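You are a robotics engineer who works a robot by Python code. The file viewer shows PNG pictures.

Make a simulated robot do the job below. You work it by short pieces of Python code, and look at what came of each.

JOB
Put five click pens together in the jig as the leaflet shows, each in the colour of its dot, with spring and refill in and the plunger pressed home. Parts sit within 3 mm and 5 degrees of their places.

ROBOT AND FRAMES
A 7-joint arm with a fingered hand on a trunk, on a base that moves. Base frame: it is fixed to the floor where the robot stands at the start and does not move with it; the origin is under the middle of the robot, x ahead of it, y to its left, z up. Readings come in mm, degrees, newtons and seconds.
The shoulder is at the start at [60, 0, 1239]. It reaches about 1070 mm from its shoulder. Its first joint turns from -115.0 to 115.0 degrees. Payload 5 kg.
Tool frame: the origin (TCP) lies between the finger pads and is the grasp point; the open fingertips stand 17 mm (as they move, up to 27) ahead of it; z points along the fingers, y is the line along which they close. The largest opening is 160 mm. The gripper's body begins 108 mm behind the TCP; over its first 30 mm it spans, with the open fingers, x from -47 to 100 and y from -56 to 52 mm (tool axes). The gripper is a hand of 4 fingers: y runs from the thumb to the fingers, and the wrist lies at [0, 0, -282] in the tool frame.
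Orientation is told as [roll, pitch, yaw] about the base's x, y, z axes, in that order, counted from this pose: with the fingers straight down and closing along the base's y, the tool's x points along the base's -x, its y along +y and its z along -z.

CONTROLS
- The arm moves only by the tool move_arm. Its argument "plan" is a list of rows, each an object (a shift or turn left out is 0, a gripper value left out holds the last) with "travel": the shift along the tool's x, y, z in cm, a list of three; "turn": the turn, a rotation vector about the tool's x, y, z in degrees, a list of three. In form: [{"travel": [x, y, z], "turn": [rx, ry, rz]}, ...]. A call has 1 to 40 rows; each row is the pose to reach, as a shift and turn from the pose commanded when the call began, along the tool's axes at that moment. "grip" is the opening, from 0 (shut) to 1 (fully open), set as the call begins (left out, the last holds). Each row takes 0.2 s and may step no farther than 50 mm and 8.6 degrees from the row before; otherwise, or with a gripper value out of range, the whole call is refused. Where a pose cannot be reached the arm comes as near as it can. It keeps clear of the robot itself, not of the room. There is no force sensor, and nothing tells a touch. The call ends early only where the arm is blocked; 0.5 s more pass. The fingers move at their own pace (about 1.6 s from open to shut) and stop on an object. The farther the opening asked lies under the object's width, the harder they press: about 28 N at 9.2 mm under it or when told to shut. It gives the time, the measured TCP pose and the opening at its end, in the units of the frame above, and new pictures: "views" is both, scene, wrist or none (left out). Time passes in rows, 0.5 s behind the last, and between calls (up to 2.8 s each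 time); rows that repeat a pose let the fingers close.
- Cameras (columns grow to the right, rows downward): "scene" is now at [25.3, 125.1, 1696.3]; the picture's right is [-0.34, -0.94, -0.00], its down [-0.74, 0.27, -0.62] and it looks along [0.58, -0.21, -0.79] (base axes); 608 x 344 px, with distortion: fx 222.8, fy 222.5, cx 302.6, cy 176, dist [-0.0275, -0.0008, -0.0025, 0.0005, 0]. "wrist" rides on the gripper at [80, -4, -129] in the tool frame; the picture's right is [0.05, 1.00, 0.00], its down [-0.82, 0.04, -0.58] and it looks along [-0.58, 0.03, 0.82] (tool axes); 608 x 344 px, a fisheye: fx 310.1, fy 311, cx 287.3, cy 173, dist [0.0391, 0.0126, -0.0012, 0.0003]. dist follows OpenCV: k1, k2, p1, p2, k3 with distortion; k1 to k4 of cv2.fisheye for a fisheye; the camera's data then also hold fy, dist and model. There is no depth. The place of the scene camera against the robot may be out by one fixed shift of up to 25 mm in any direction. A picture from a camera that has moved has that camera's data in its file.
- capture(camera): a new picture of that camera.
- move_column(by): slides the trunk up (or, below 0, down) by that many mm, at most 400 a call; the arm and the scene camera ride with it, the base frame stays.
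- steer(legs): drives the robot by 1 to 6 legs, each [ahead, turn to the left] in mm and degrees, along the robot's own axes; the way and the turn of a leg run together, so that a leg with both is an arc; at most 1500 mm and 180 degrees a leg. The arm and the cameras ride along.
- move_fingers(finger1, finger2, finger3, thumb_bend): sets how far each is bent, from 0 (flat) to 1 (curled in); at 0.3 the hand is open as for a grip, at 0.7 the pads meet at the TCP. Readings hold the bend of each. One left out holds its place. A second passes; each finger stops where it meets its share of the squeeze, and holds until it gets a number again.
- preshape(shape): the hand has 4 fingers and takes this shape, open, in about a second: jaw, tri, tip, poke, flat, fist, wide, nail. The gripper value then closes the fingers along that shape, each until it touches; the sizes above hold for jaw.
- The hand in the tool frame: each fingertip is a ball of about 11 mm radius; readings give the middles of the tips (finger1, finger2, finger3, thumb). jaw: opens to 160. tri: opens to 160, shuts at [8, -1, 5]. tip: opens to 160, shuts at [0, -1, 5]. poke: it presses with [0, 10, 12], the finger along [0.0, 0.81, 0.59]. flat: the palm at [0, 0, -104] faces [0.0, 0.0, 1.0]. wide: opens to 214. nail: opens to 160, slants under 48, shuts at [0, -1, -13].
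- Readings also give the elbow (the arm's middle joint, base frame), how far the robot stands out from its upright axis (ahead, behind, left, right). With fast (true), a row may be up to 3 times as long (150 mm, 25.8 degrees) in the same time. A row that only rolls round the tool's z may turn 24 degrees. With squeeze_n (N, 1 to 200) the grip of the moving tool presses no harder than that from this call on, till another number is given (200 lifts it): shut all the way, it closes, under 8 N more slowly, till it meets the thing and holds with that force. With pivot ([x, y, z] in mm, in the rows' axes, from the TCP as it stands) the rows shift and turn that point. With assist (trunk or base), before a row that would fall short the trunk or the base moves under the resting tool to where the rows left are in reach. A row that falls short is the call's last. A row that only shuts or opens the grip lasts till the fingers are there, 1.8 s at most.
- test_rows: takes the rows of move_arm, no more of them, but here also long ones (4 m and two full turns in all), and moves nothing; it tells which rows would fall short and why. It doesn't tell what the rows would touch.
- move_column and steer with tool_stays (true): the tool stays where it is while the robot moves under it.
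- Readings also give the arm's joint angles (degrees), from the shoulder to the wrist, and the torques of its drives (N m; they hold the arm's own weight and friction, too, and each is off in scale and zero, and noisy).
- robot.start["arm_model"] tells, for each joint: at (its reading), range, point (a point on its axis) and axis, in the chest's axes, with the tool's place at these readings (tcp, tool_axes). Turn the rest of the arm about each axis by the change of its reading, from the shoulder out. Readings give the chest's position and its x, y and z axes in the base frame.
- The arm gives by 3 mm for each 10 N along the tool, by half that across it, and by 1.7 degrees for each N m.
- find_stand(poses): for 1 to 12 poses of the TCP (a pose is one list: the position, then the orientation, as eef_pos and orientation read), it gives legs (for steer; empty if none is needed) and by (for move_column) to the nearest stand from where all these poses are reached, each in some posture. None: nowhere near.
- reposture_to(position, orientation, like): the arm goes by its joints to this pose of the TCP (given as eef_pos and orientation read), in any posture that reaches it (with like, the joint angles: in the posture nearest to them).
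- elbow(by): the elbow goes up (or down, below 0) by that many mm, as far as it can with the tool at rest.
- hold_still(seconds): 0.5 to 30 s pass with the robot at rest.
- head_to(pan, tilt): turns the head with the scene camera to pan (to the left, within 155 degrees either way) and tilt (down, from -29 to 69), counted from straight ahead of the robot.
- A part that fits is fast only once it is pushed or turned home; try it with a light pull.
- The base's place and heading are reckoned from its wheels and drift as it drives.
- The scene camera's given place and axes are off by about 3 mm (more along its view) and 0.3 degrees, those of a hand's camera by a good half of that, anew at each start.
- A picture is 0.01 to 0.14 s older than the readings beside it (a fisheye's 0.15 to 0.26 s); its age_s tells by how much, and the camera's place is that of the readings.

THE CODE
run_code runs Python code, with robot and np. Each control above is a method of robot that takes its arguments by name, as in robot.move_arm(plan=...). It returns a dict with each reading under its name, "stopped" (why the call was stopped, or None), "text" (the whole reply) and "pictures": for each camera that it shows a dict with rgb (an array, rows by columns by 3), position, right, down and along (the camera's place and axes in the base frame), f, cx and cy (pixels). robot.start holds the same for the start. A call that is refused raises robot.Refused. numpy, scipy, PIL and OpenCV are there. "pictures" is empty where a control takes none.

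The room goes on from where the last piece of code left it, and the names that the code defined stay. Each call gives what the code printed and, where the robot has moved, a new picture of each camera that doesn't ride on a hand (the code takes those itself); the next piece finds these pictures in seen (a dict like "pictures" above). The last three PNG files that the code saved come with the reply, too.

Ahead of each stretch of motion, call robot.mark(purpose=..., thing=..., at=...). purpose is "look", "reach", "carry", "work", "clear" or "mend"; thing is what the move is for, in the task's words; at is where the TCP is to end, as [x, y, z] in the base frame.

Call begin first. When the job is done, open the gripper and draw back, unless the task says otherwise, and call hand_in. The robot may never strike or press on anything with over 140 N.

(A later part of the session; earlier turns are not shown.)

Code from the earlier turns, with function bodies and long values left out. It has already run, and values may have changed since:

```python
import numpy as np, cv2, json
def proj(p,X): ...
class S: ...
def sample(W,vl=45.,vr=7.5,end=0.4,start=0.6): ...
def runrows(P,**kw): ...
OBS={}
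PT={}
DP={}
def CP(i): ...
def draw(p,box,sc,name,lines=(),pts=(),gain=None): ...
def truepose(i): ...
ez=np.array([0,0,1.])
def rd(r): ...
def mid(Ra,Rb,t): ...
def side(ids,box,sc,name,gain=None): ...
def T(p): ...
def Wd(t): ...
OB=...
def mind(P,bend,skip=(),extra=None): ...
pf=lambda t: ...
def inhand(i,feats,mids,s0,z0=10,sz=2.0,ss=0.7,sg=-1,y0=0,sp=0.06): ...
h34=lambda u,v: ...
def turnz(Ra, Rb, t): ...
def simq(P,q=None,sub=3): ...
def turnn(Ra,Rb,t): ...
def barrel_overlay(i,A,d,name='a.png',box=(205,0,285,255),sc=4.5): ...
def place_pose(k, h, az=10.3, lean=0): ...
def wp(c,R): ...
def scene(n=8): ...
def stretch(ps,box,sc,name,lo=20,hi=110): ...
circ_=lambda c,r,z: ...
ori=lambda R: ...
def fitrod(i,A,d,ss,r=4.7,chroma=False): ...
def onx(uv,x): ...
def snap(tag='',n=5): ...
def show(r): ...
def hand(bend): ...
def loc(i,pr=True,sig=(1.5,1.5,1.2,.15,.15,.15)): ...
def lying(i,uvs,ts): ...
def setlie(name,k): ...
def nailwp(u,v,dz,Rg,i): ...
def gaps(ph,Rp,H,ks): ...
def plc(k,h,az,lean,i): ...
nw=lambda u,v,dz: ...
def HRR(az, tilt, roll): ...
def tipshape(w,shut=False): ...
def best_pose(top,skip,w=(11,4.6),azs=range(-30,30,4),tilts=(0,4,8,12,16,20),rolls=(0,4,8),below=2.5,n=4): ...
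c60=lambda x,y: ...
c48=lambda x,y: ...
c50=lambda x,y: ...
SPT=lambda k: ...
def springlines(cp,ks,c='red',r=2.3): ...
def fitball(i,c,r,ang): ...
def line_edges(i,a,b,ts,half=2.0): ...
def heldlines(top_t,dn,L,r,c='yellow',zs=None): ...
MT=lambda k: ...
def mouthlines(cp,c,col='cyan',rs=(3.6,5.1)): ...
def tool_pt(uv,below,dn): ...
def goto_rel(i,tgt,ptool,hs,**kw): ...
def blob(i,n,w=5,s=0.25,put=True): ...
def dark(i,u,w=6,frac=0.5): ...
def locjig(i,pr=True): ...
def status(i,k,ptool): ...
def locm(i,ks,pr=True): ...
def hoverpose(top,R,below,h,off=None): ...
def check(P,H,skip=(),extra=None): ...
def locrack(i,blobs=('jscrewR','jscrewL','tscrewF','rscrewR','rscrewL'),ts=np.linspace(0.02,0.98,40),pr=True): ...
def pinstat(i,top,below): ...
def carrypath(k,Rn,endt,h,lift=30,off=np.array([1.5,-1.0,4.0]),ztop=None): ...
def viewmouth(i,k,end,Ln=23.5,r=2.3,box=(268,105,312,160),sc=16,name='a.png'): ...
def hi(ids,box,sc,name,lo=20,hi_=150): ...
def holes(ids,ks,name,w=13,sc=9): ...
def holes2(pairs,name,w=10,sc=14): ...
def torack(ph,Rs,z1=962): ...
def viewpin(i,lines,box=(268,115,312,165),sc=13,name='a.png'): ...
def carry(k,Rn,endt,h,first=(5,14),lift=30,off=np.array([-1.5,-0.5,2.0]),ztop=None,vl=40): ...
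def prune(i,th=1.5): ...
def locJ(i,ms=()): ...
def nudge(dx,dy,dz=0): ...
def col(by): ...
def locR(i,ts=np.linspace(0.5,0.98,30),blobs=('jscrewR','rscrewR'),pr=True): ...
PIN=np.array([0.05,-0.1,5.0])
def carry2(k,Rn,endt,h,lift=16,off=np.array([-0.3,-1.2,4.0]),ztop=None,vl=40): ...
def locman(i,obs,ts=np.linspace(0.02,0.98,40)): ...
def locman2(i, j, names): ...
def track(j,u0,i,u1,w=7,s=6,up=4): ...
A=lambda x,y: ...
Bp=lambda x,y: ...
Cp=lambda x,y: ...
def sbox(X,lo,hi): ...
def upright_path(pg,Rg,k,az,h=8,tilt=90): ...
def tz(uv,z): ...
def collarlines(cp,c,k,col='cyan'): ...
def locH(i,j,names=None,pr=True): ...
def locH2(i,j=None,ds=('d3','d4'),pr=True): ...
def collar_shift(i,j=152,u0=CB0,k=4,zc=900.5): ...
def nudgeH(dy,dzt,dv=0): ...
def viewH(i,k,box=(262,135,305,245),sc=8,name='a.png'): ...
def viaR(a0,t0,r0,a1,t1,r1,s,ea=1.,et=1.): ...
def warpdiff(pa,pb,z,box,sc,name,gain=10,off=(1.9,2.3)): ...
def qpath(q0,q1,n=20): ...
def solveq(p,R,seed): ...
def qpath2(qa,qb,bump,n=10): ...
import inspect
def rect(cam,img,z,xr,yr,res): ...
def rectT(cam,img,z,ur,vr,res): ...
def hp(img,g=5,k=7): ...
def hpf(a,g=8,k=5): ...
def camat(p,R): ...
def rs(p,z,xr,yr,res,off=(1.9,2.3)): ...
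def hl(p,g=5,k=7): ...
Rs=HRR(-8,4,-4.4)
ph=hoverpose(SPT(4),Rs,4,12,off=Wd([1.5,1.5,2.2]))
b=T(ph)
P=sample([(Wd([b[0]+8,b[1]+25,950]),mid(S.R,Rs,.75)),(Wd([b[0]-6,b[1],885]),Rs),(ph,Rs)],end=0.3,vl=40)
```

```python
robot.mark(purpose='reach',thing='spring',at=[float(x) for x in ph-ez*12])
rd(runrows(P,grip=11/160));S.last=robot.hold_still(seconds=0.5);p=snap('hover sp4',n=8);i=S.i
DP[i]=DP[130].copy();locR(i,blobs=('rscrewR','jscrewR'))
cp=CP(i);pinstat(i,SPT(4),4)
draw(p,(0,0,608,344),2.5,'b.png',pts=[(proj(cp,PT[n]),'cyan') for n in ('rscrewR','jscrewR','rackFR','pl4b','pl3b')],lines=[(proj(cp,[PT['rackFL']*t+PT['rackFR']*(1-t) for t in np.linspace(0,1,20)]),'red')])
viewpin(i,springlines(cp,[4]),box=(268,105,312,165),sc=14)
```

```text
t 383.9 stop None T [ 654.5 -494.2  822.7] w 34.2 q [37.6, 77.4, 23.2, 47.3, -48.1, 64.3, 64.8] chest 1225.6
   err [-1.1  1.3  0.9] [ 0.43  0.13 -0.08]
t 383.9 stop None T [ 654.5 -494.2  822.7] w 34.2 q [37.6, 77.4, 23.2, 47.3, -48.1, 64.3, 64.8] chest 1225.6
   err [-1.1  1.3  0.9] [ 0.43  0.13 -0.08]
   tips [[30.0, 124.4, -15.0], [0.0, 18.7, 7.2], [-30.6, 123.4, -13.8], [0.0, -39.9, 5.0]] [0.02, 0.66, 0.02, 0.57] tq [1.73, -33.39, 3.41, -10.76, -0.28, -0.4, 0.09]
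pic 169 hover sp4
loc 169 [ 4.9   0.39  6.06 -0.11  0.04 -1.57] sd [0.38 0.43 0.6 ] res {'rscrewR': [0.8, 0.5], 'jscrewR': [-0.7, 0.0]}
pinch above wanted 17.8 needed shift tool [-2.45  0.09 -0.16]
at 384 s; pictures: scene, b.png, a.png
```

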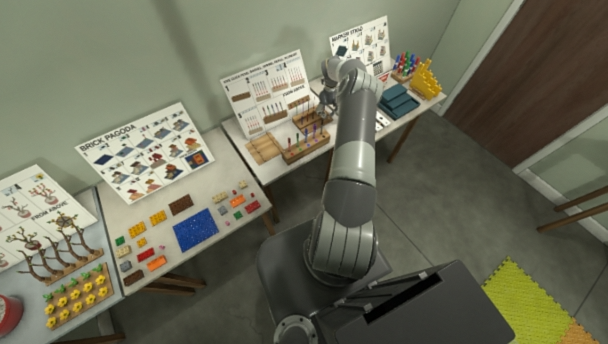

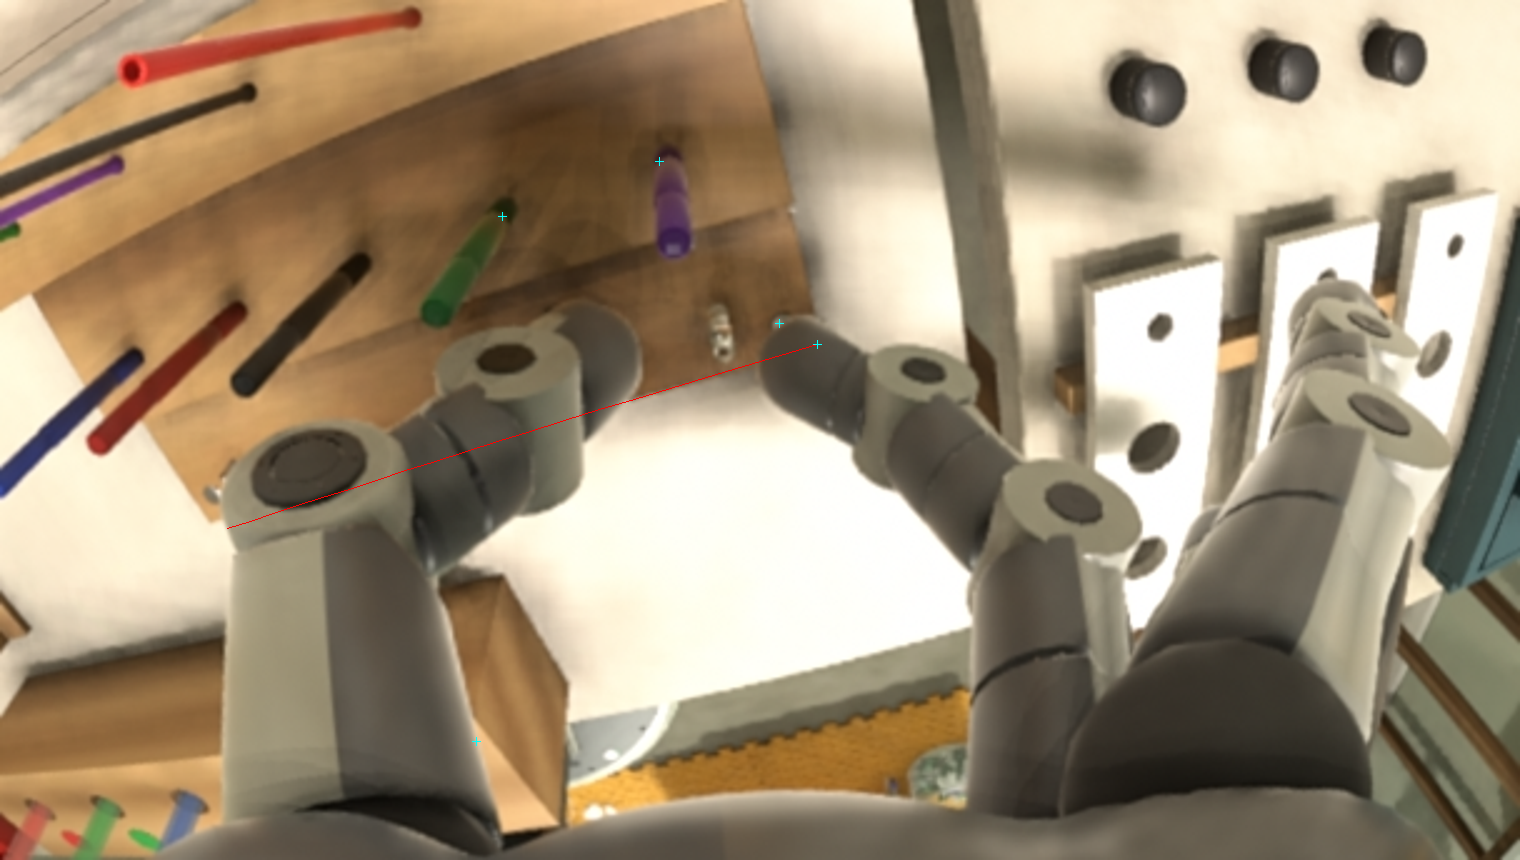

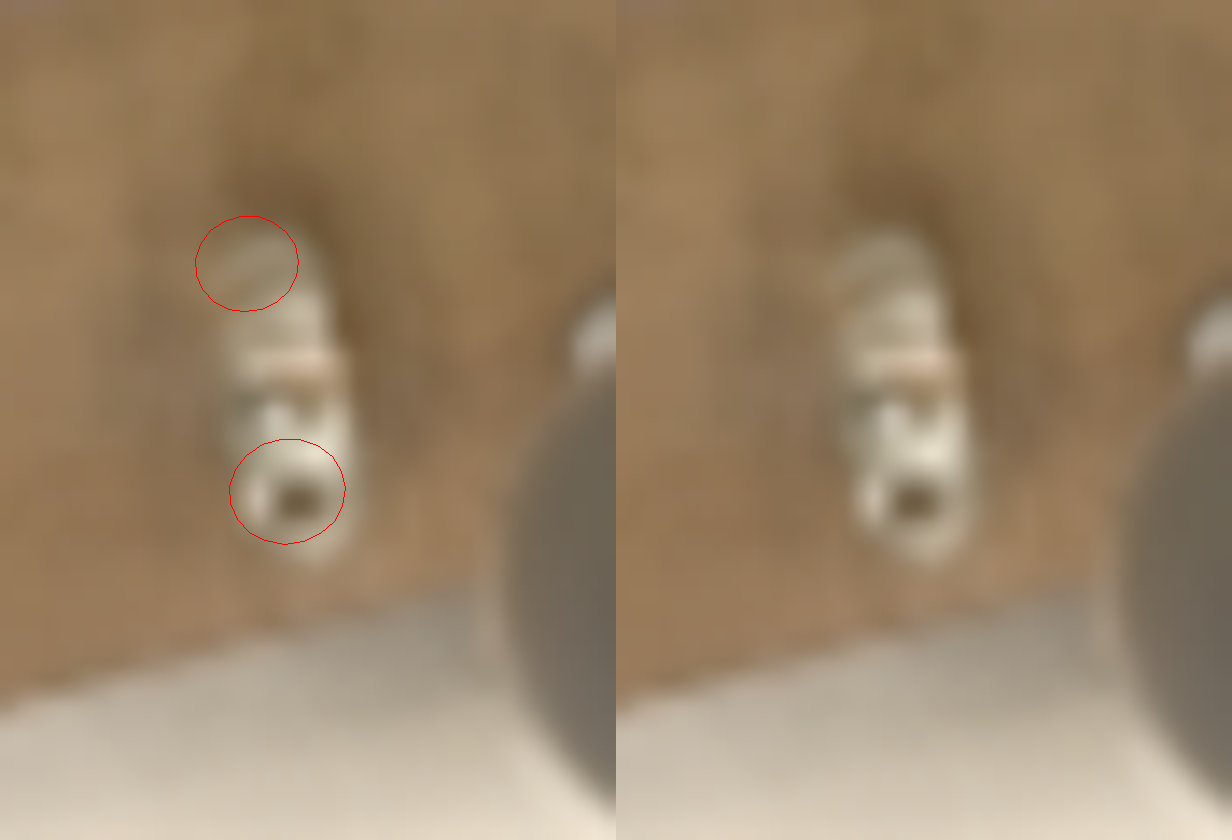

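```python
print(S.last['fingertips'],S.last['bend'],S.last.get('opening'))
print(S.last['text'])
p=snap('hover sp4 b',n=8);i=S.i
side([169,170],(150,60,400,200),3.6,'a.png')
```

```text
[[30.0, 124.4, -15.0], [-0.7, 15.7, 6.3], [-30.6, 123.4, -13.8], [0.2, -21.8, 4.9]] [0.02, 0.67, 0.02, 0.66] None
time: 384.4
eef_pos: [732.8, -372.1, 823.1]
orientation: [3.9, 4.0, 172.3]
gripper_width: 13.2
shape: tip
bend: [0.02, 0.67, 0.02, 0.66]
fingertips: [[30.0, 124.4, -15.0], [-0.7, 15.7, 6.3], [-30.6, 123.4, -13.8], [0.2, -21.8, 4.9]]
joint angles: [37.7, 77.3, 23.2, 47.5, -48.1, 64.1, 64.9]
joint torques: [1.03, -33.3, 4.08, -9.96, -0.27, -0.36, 0.07]
elbow: [384.1, -227.0, 1274.9]
trunk travel left (down, up): [-835.0, 155.0]
robot x, y, heading: [9.9, -0.1, 0.3]
stands out: [823.0, 302.0, 345.0, 514.0]
chest position: [9.0, -1.1, 1225.5]
chest axes: [[1.0, 0.0029, -0.0001], [-0.0029, 1.0, 0.0001], [0.0001, -0.0001, 1.0]]
head pan, tilt: [-25.0, 59.9]
pic 170 hover sp4 b
at 384 s; pictures: a.png
```

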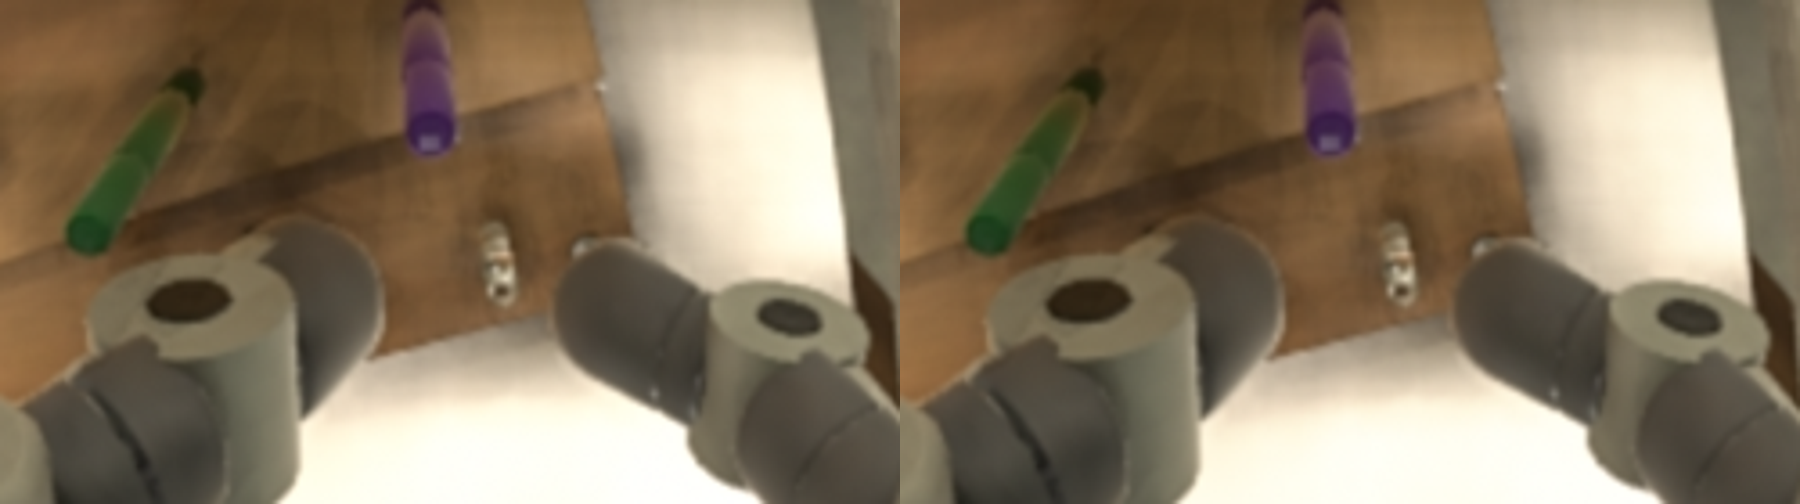

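```python
i=170
for j in (169,170):
    for k in [k for k in OBS if k[0]==j]: OBS.pop(k)
DP[169]=DP[137].copy();DP[170]=DP[137].copy();print(DP[137],DP[130],DP[122])
locrack(i,blobs=(),ts=np.linspace(0.8,0.97,20))
def racklines(cp,c='red'):
    L=[]
    def ln(a,b): L.append((proj(cp,[Wd(np.array(a)*(1-t)+np.array(b)*t) for t in np.linspace(0,1,24)]),c))
    ln((640.1,-328,787.5),(639.4,-517.2,787.5));ln((639.4,-517.2,787.5),(681.5,-517.2,787.5));ln((681.5,-328,801),(681.5,-517.2,801));ln((681.5,-517.2,801),(722,-517.2,801));ln((722,-328,816),(722,-517.2,816));ln((722,-517.2,816),(758,-517.2,816))
    ln((590.3,-409.5,781.5),(590.3,-409.5,837));ln((590.3,-409.5,837),(535,-409.5,837));ln((590.3,-409.5,837),(590.3,-157,837))
    return L
def rodl(cp,a,b,r,c='cyan'):
    return mouthlines(cp,a,c,rs=(r,))+mouthlines(cp,b,c,rs=(r,))
cp=CP(i);L=racklines(cp)+springlines(cp,[4],'yellow')
for k in range(5): L+=rodl(cp,PT['pl%db'%k],PT['pl%dt'%k],3.0)+rodl(cp,PT['rf%db'%k],PT['rf%dt'%k],1.7)
draw(S.pics[i],(0,0,340,344),4.5,'a.png',lines=L,pts=[(proj(cp,PT[n]),'cyan') for n in ('rscrewR','rscrewL')],gain=0.8)
pinstat(i,SPT(4),4)
```

```text
[ 2.37  0.79  1.24  0.01  0.02 -0.01] [ 2.13  0.47  0.84 -0.05 -0.   -0.09] [1.56 1.17 1.78 0.   0.02 0.03]
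loc 170 [ 2.13  0.31 -0.61  0.   -0.01  0.  ] sd [0.71 1.5  1.2 ] res {}
pinch above wanted 11.1 needed shift tool [ 0.27 -0.42 -0.01]
at 384 s; pictures: a.png
```

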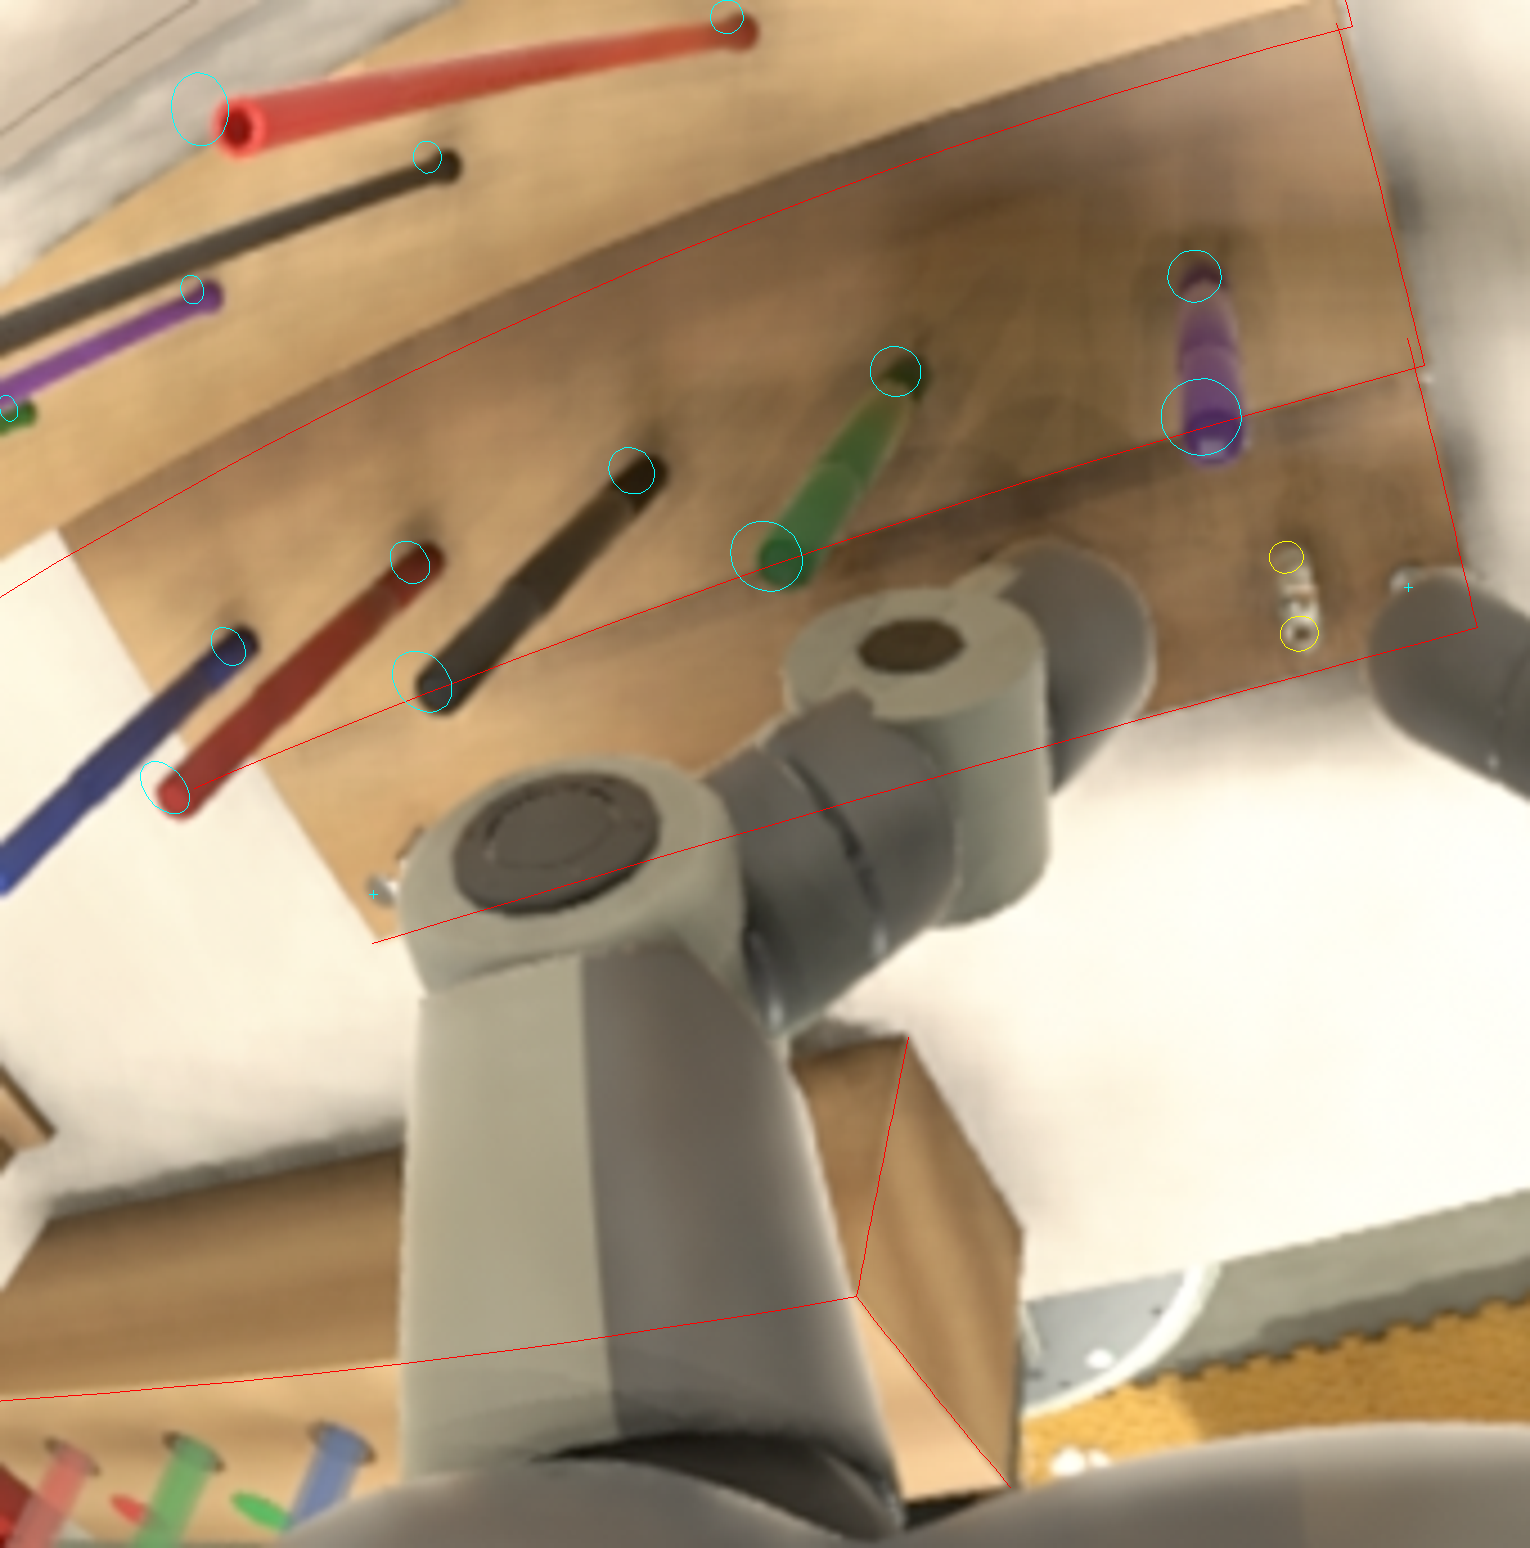

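```python
f45=lambda x,y:((x+.5)/4.5-.5,(y+.5)/4.5-.5)
PT['jigBRb']=Wd([590.3,-409.5,781.5])
for n,u,s in [('rf3b',(738,32),.5),('rf2b',(443,166),.5),('rf1b',(206,297),.5),('rf0b',(21,413),.7),('pl4b',(1203,287),1.),('pl3b',(903,379),1.),('pl2b',(643,476),.7),('pl1b',(420,565),.7),('pl0b',(238,647),.7),('rscrewL',(385,891),.5),('jigBRb',(905,1038),1.)]:
    OBS[(i,n)]=(*f45(*u),s)
loc(i);cp=CP(i);L=racklines(cp)+springlines(cp,[4],'yellow')
for k in range(5): L+=rodl(cp,PT['pl%db'%k],PT['pl%dt'%k],2.5)+rodl(cp,PT['rf%db'%k],PT['rf%dt'%k],1.7)
draw(S.pics[i],(0,0,340,240),5,'b.png',lines=L,pts=[(proj(cp,PT[n]),'cyan') for n in ('rscrewR','rscrewL')],gain=0.8)
pinstat(i,SPT(4),4);viewpin(i,springlines(cp,[4]),box=(268,105,312,165),sc=14)
print(T(truepose(i)[0]),T(S.p))
```

```text
loc 170 [ 3.63  0.46  1.68 -0.03  0.08  0.05] sd [0.2  0.24 0.38] res {'rf3b': [-0.1, -0.5], 'rf2b': [-0.4, 0.1], 'rf1b': [0.3, -0.2], 'rf0b': [0.4, -0.1], 'pl4b': [-1.3, -0.5], 'pl3b': [-0.1, -0.2], 'pl2b': [-0.3, -0.2], 'pl1b': [0.3, 0.0], 'pl0b': [0.6, 0.2], 'rscrewL': [-0.5, 0.4], 'jigBRb': [1.8, -1.0]}
pinch above wanted 13.4 needed shift tool [-1.18 -0.06 -0.08]
[ 657.93 -494.67  825.41] [ 655.31 -495.71  821.78]
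at 384 s; pictures: b.png, a.png
```

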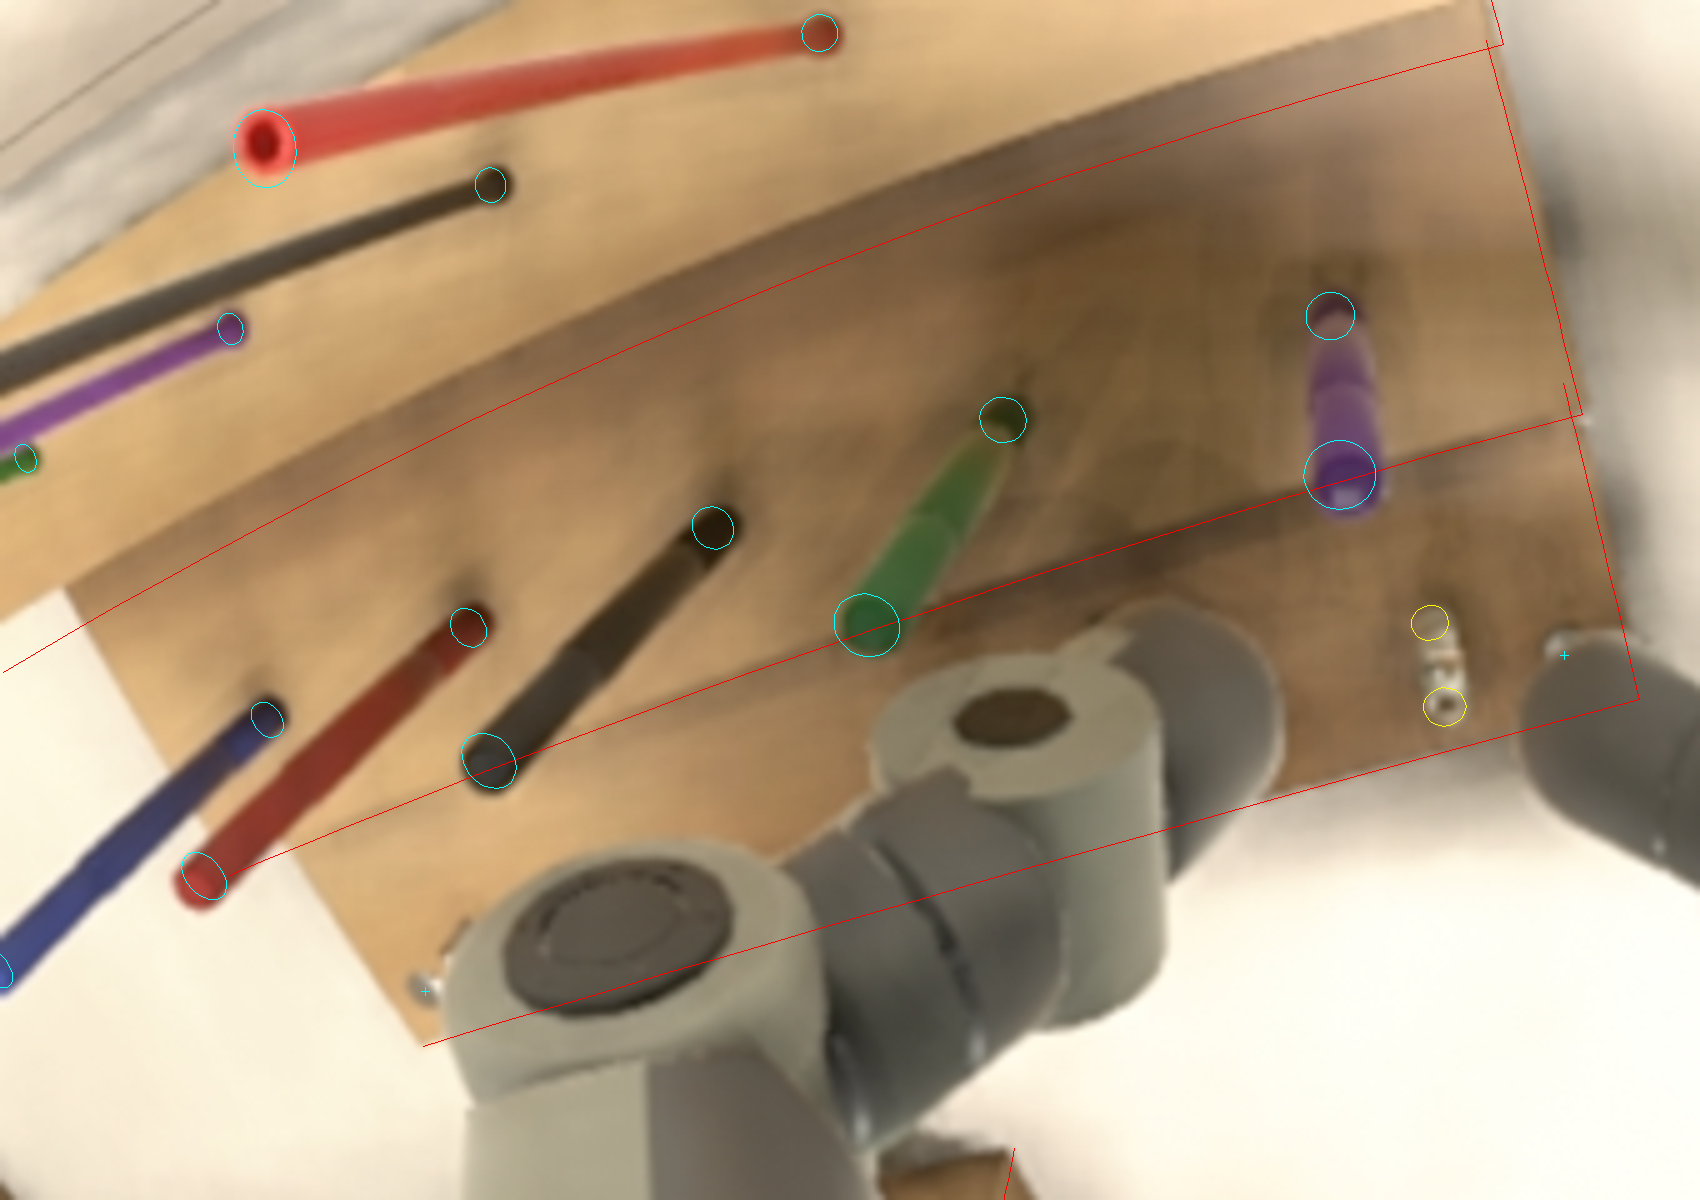

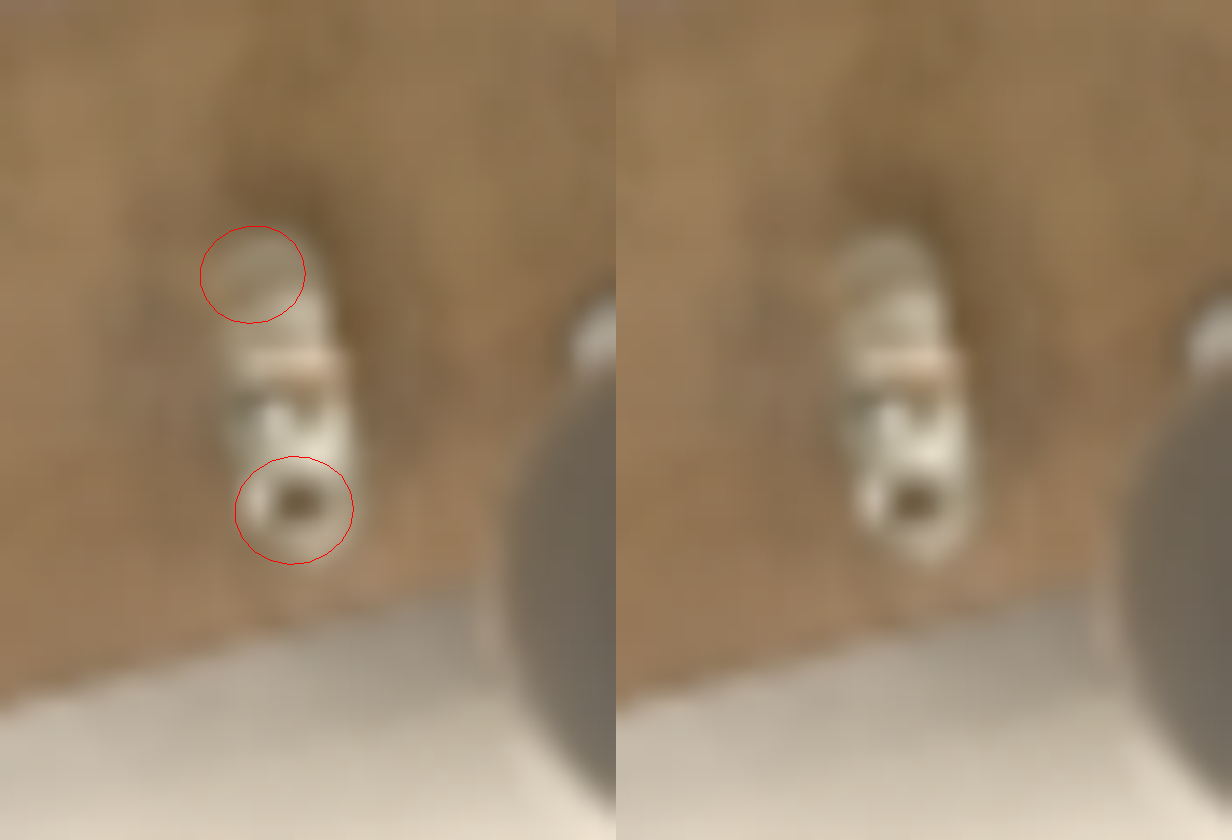

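```python
d=S.R@np.array([-1.2,0.2,0])*[1,1,0]
runrows([(S.p+d-ez*8,S.R),(S.p+d-ez*13.2,S.R)]);S.last=robot.hold_still(seconds=0.5);p=snap('at sp4',n=10);i=S.i
def locT(i,j,names=None,w=6,th=0.8,pr=True,s=6):
    DP[i]=DP[j].copy()
    for n in (names or [k[1] for k in list(OBS) if k[0]==j]):
        u0=np.array(OBS[(j,n)][:2]);u1=u0+proj(CP(i),PT[n])[0]-proj(CP(j),PT[n])[0]
        if not(w+2<u1[0]<606-w and w+2<u1[1]<342-w): continue
        u,sc=track(j,u0,i,u1,w=w,s=s)
        if sc>th: OBS[(i,n)]=(u[0],u[1],OBS[(j,n)][2])
    loc(i,False);prune(i,2.);loc(i,pr)
locT(i,170,names=['rf3b','rf2b','rf1b','rf0b','pl4b','pl3b','pl2b','pl1b','pl0b'])
locrack(i,blobs=(),ts=np.linspace(0.8,0.97,20));cp=CP(i);pinstat(i,SPT(4),4);print(S.last['fingertips'])
dn=truepose(i)[1].T@(-ez)
viewpin(i,springlines(cp,[4])+heldlines(PIN-dn*4,dn,23.5,2.3),box=(268,115,312,170),sc=15)
```

```text
t 385.3 stop None T [ 654.1 -492.8  811.1] w 12.3 q [37.5, 78.7, 23.0, 46.5, -47.9, 63.5, 64.9] chest 1225.5
   err [-0.5  2.7  2.5] [0.43 0.13 0.12]
pic 171 at sp4
loc 171 [3.63 0.95 0.42 0.02 0.02 0.05] sd [0.24 0.32 0.52] res {'rf2b': [-0.2, -0.2], 'rf1b': [0.2, -0.1], 'pl4b': [-0.4, -0.3], 'pl3b': [0.4, -0.4], 'pl2b': [-0.3, 0.2], 'pl1b': [0.1, 0.3], 'pl0b': [0.2, 0.5]}
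loc 171 [ 3.54  0.8   0.88 -0.04  0.06 -0.01] sd [0.23 0.31 0.38] res {'rf2b': [-0.2, -0.2], 'rf1b': [0.2, -0.1], 'pl4b': [-0.9, -0.7], 'pl3b': [0.2, -0.7], 'pl2b': [-0.3, 0.0], 'pl1b': [0.1, 0.1], 'pl0b': [0.3, 0.3]}
pinch above wanted 0.5 needed shift tool [-0.8   0.25 -0.03]
[[30.6, 124.8, -15.6], [-0.7, 15.7, 6.3], [-30.1, 123.9, -13.4], [0.0, -18.8, 4.1]]
at 386 s; pictures: scene, a.png
```

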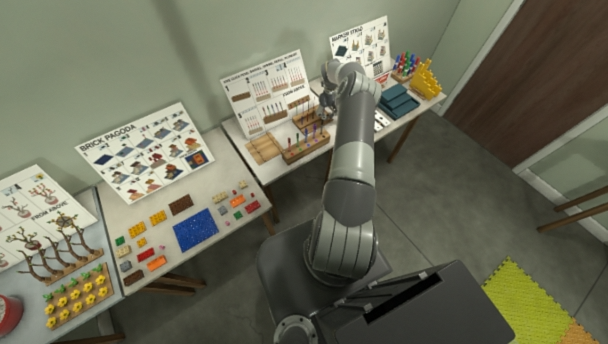

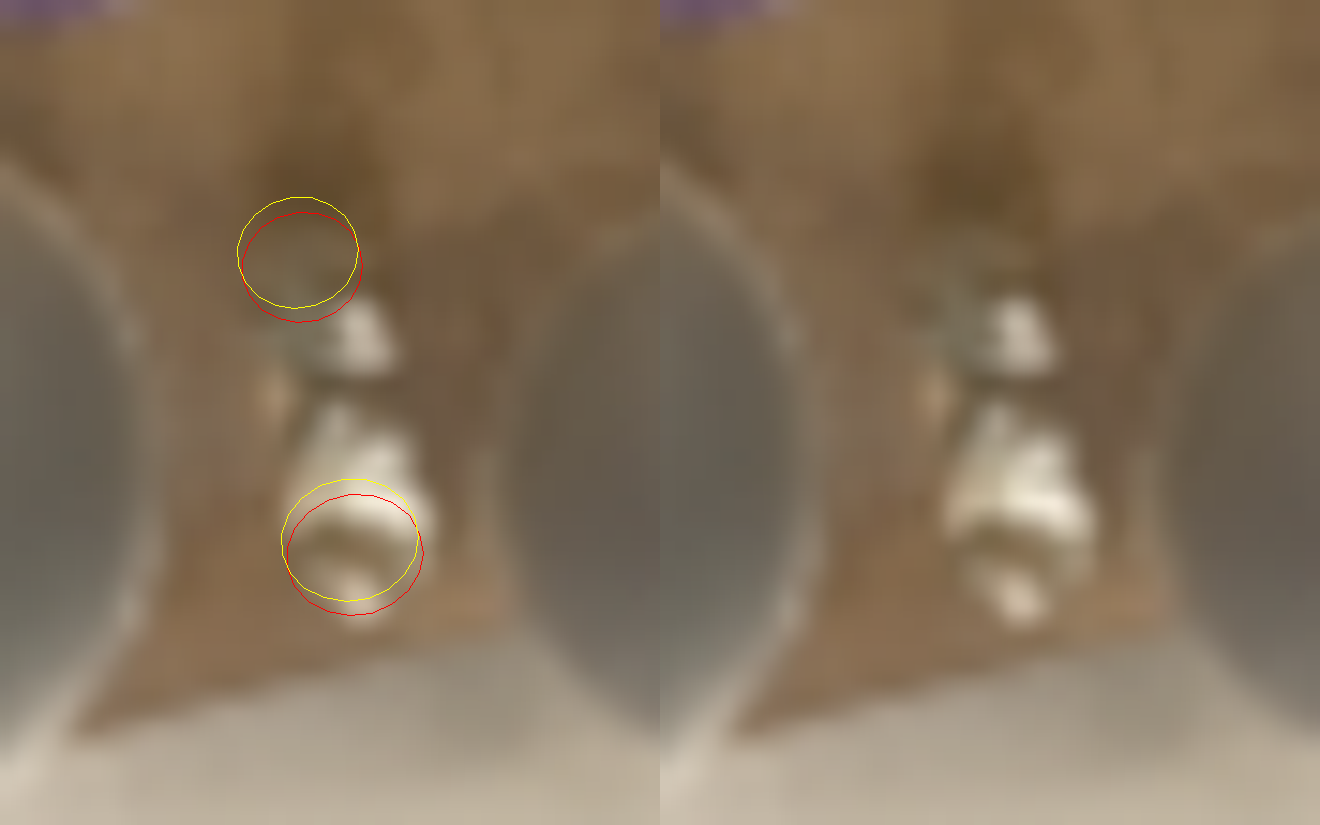

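```python
nudge(-1.2,0.7,-0.3);p=snap('at sp4 b',n=10);i=S.i
locT(i,171);locrack(i,blobs=(),ts=np.linspace(0.8,0.97,20),pr=False);cp=CP(i);pinstat(i,SPT(4),4)
viewpin(i,springlines(cp,[4])+heldlines(PIN-dn*4,dn,23.5,2.3),box=(268,115,312,170),sc=15)
side([121,136,i],(275,120,305,162),18,'b.png',gain=0.7)
```

```text
t 386.3 stop None T [ 653.3 -496.4  810.8] w 12.3 q [37.6, 78.6, 23.0, 46.9, -47.9, 63.1, 65.1] chest 1225.5
   err [ 0.6 -0.5  2.5] [0.33 0.14 0.01]
pic 172 at sp4 b
loc 172 [ 2.77  0.23  0.04  0.   -0.    0.11] sd [0.25 0.32 0.52] res {'rf2b': [-0.3, -0.1], 'rf1b': [0.1, -0.0], 'pl4b': [-0.3, -0.5], 'pl3b': [0.6, -0.8], 'pl2b': [-0.2, 0.0], 'pl1b': [0.2, 0.2], 'pl0b': [0.3, 0.5]}
pinch above wanted 0.1 needed shift tool [ 0.52 -0.33  0.01]
at 387 s; pictures: scene, a.png, b.png
```

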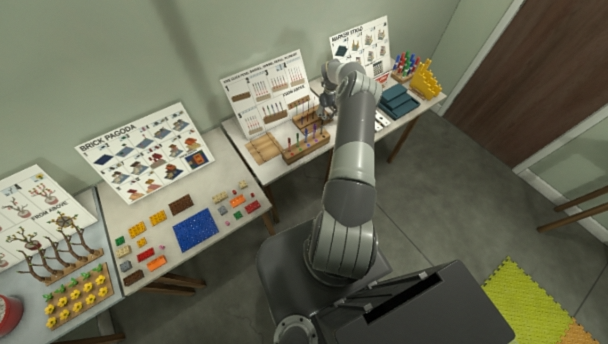

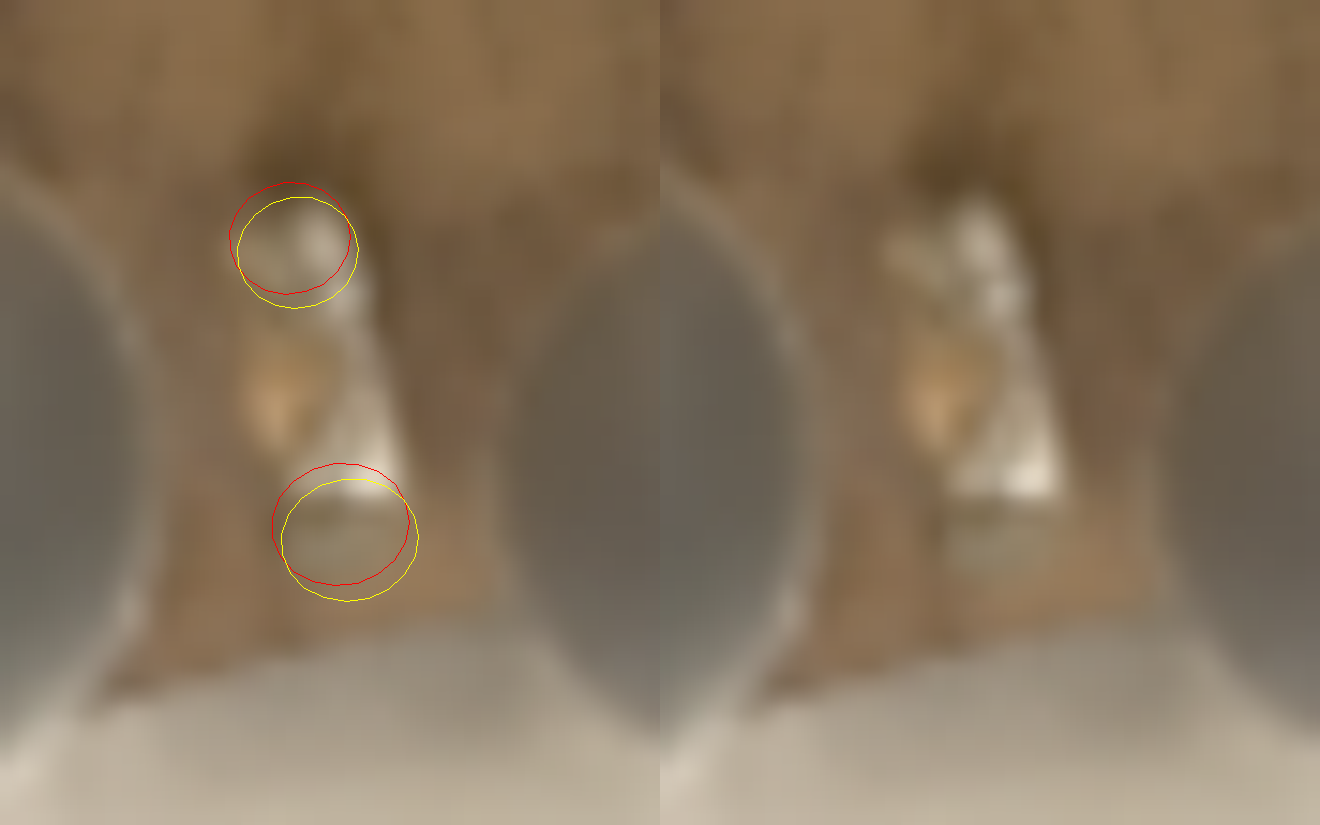

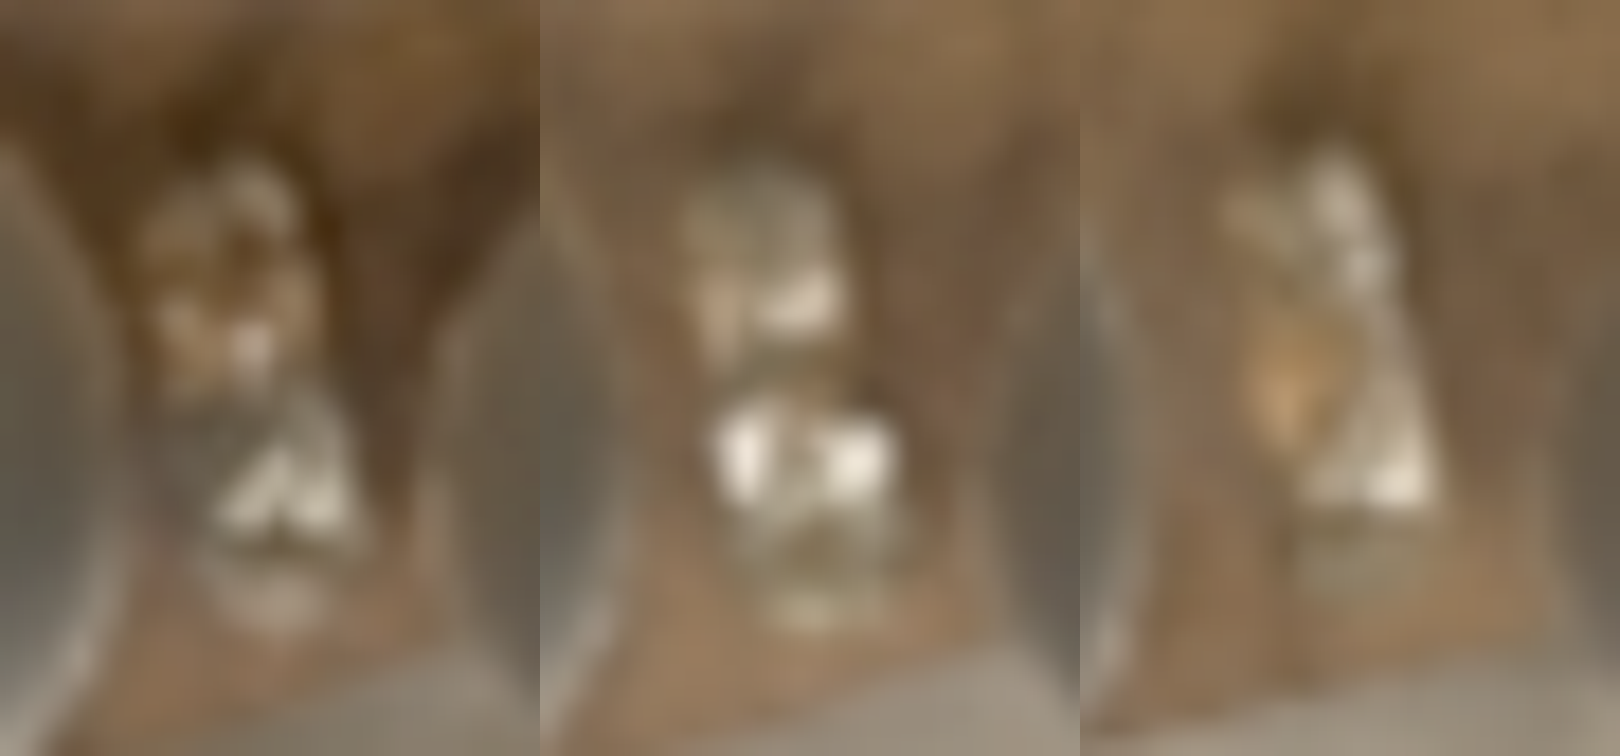

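```python
nudge(0.55,0.0,0);p=snap('at sp4 c',n=10);i=S.i
locT(i,172);locrack(i,blobs=(),ts=np.linspace(0.8,0.97,20),pr=False);cp=CP(i);pinstat(i,SPT(4),4)
side([121,136,i],(275,120,305,162),18,'b.png',gain=0.7)
```

```text
t 387.1 stop None T [ 653.2 -496.   810.6] w 12.3 q [37.6, 78.6, 23.0, 46.9, -47.9, 63.2, 65.1] chest 1225.5
   err [-0.  -0.   2.3] [0.43 0.13 0.02]
pic 173 at sp4 c
loc 173 [ 2.72  0.39 -0.05 -0.01 -0.01  0.13] sd [0.26 0.32 0.52] res {'rf2b': [-0.4, -0.1], 'rf1b': [0.2, 0.0], 'pl4b': [-0.2, -0.7], 'pl3b': [0.6, -0.9], 'pl2b': [-0.3, 0.2], 'pl1b': [0.3, 0.1], 'pl0b': [0.3, 0.4]}
pinch above wanted -0.1 needed shift tool [ 0.6  -0.19  0.03]
at 388 s; pictures: scene, b.png
```

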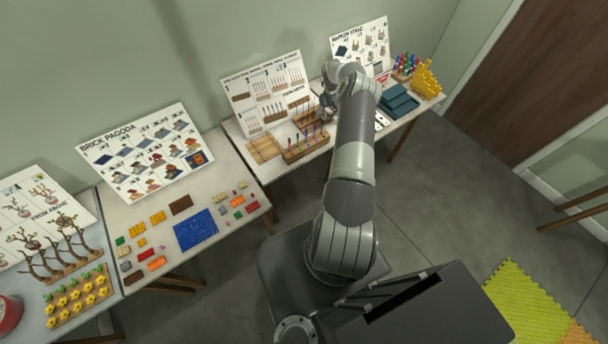

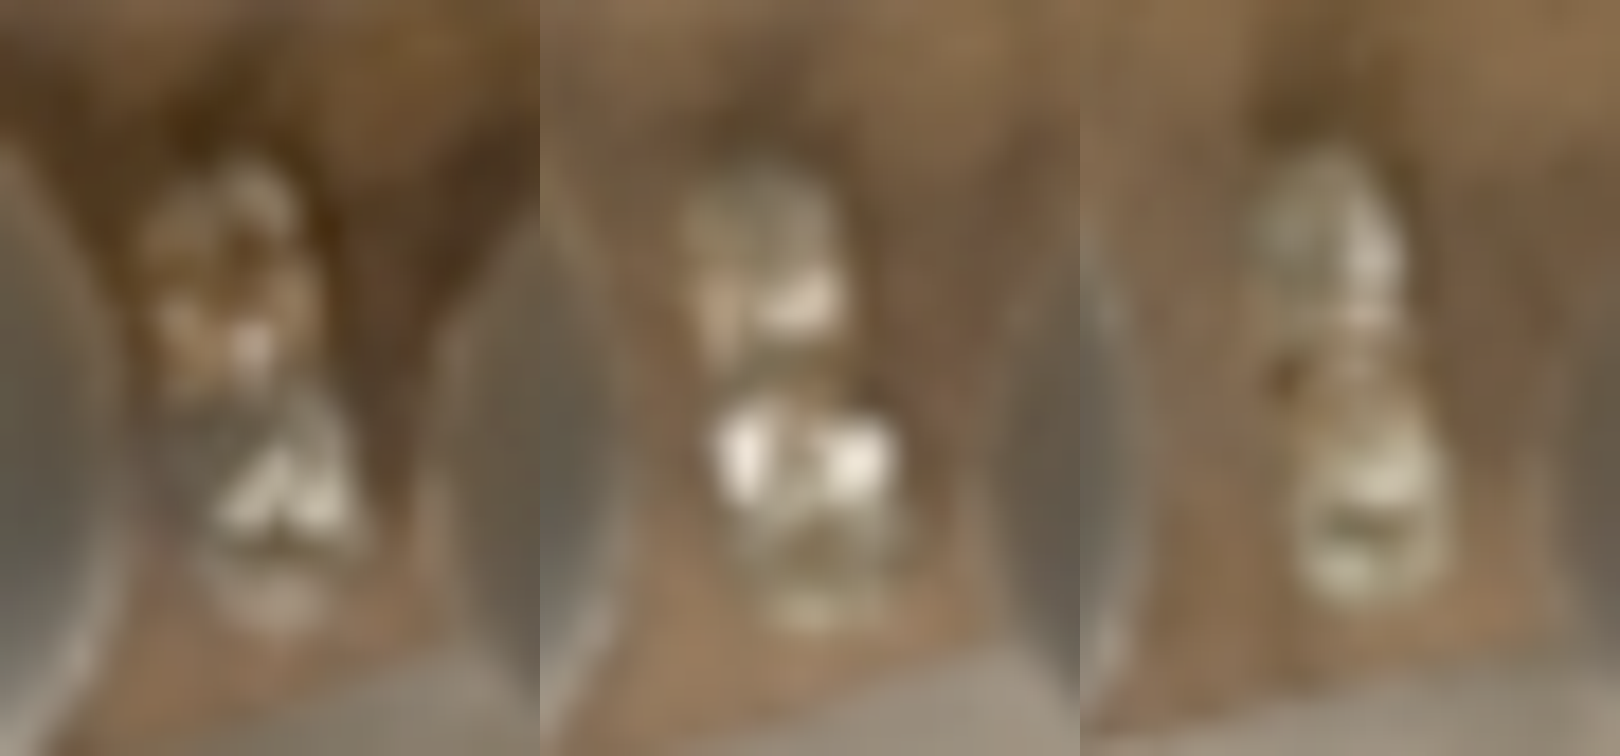

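```python
nudge(0.6,0.25,0);p=snap('at sp4 d',n=10);i=S.i
locT(i,173);locrack(i,blobs=(),ts=np.linspace(0.8,0.97,20),pr=False);cp=CP(i);pinstat(i,SPT(4),4)
side([121,136,i],(275,120,305,162),18,'b.png',gain=0.7)
```

```text
t 388.1 stop None T [ 655.3 -494.3  810.1] w 12.3 q [37.5, 78.8, 23.0, 46.4, -47.9, 63.5, 64.8] chest 1225.5
   err [1.1 2.3 1.8] [0.44 0.23 0.12]
pic 174 at sp4 d
loc 174 [ 3.33  1.36  0.3   0.   -0.01  0.1 ] sd [0.25 0.32 0.52] res {'rf2b': [-0.4, -0.0], 'rf1b': [0.2, -0.1], 'pl4b': [-0.3, -0.5], 'pl3b': [0.6, -0.9], 'pl2b': [-0.3, 0.3], 'pl1b': [0.3, 0.1], 'pl0b': [0.2, 0.4]}
pinch above wanted -0.3 needed shift tool [-0.38 -0.5  -0.06]
at 389 s; pictures: scene, b.png
```

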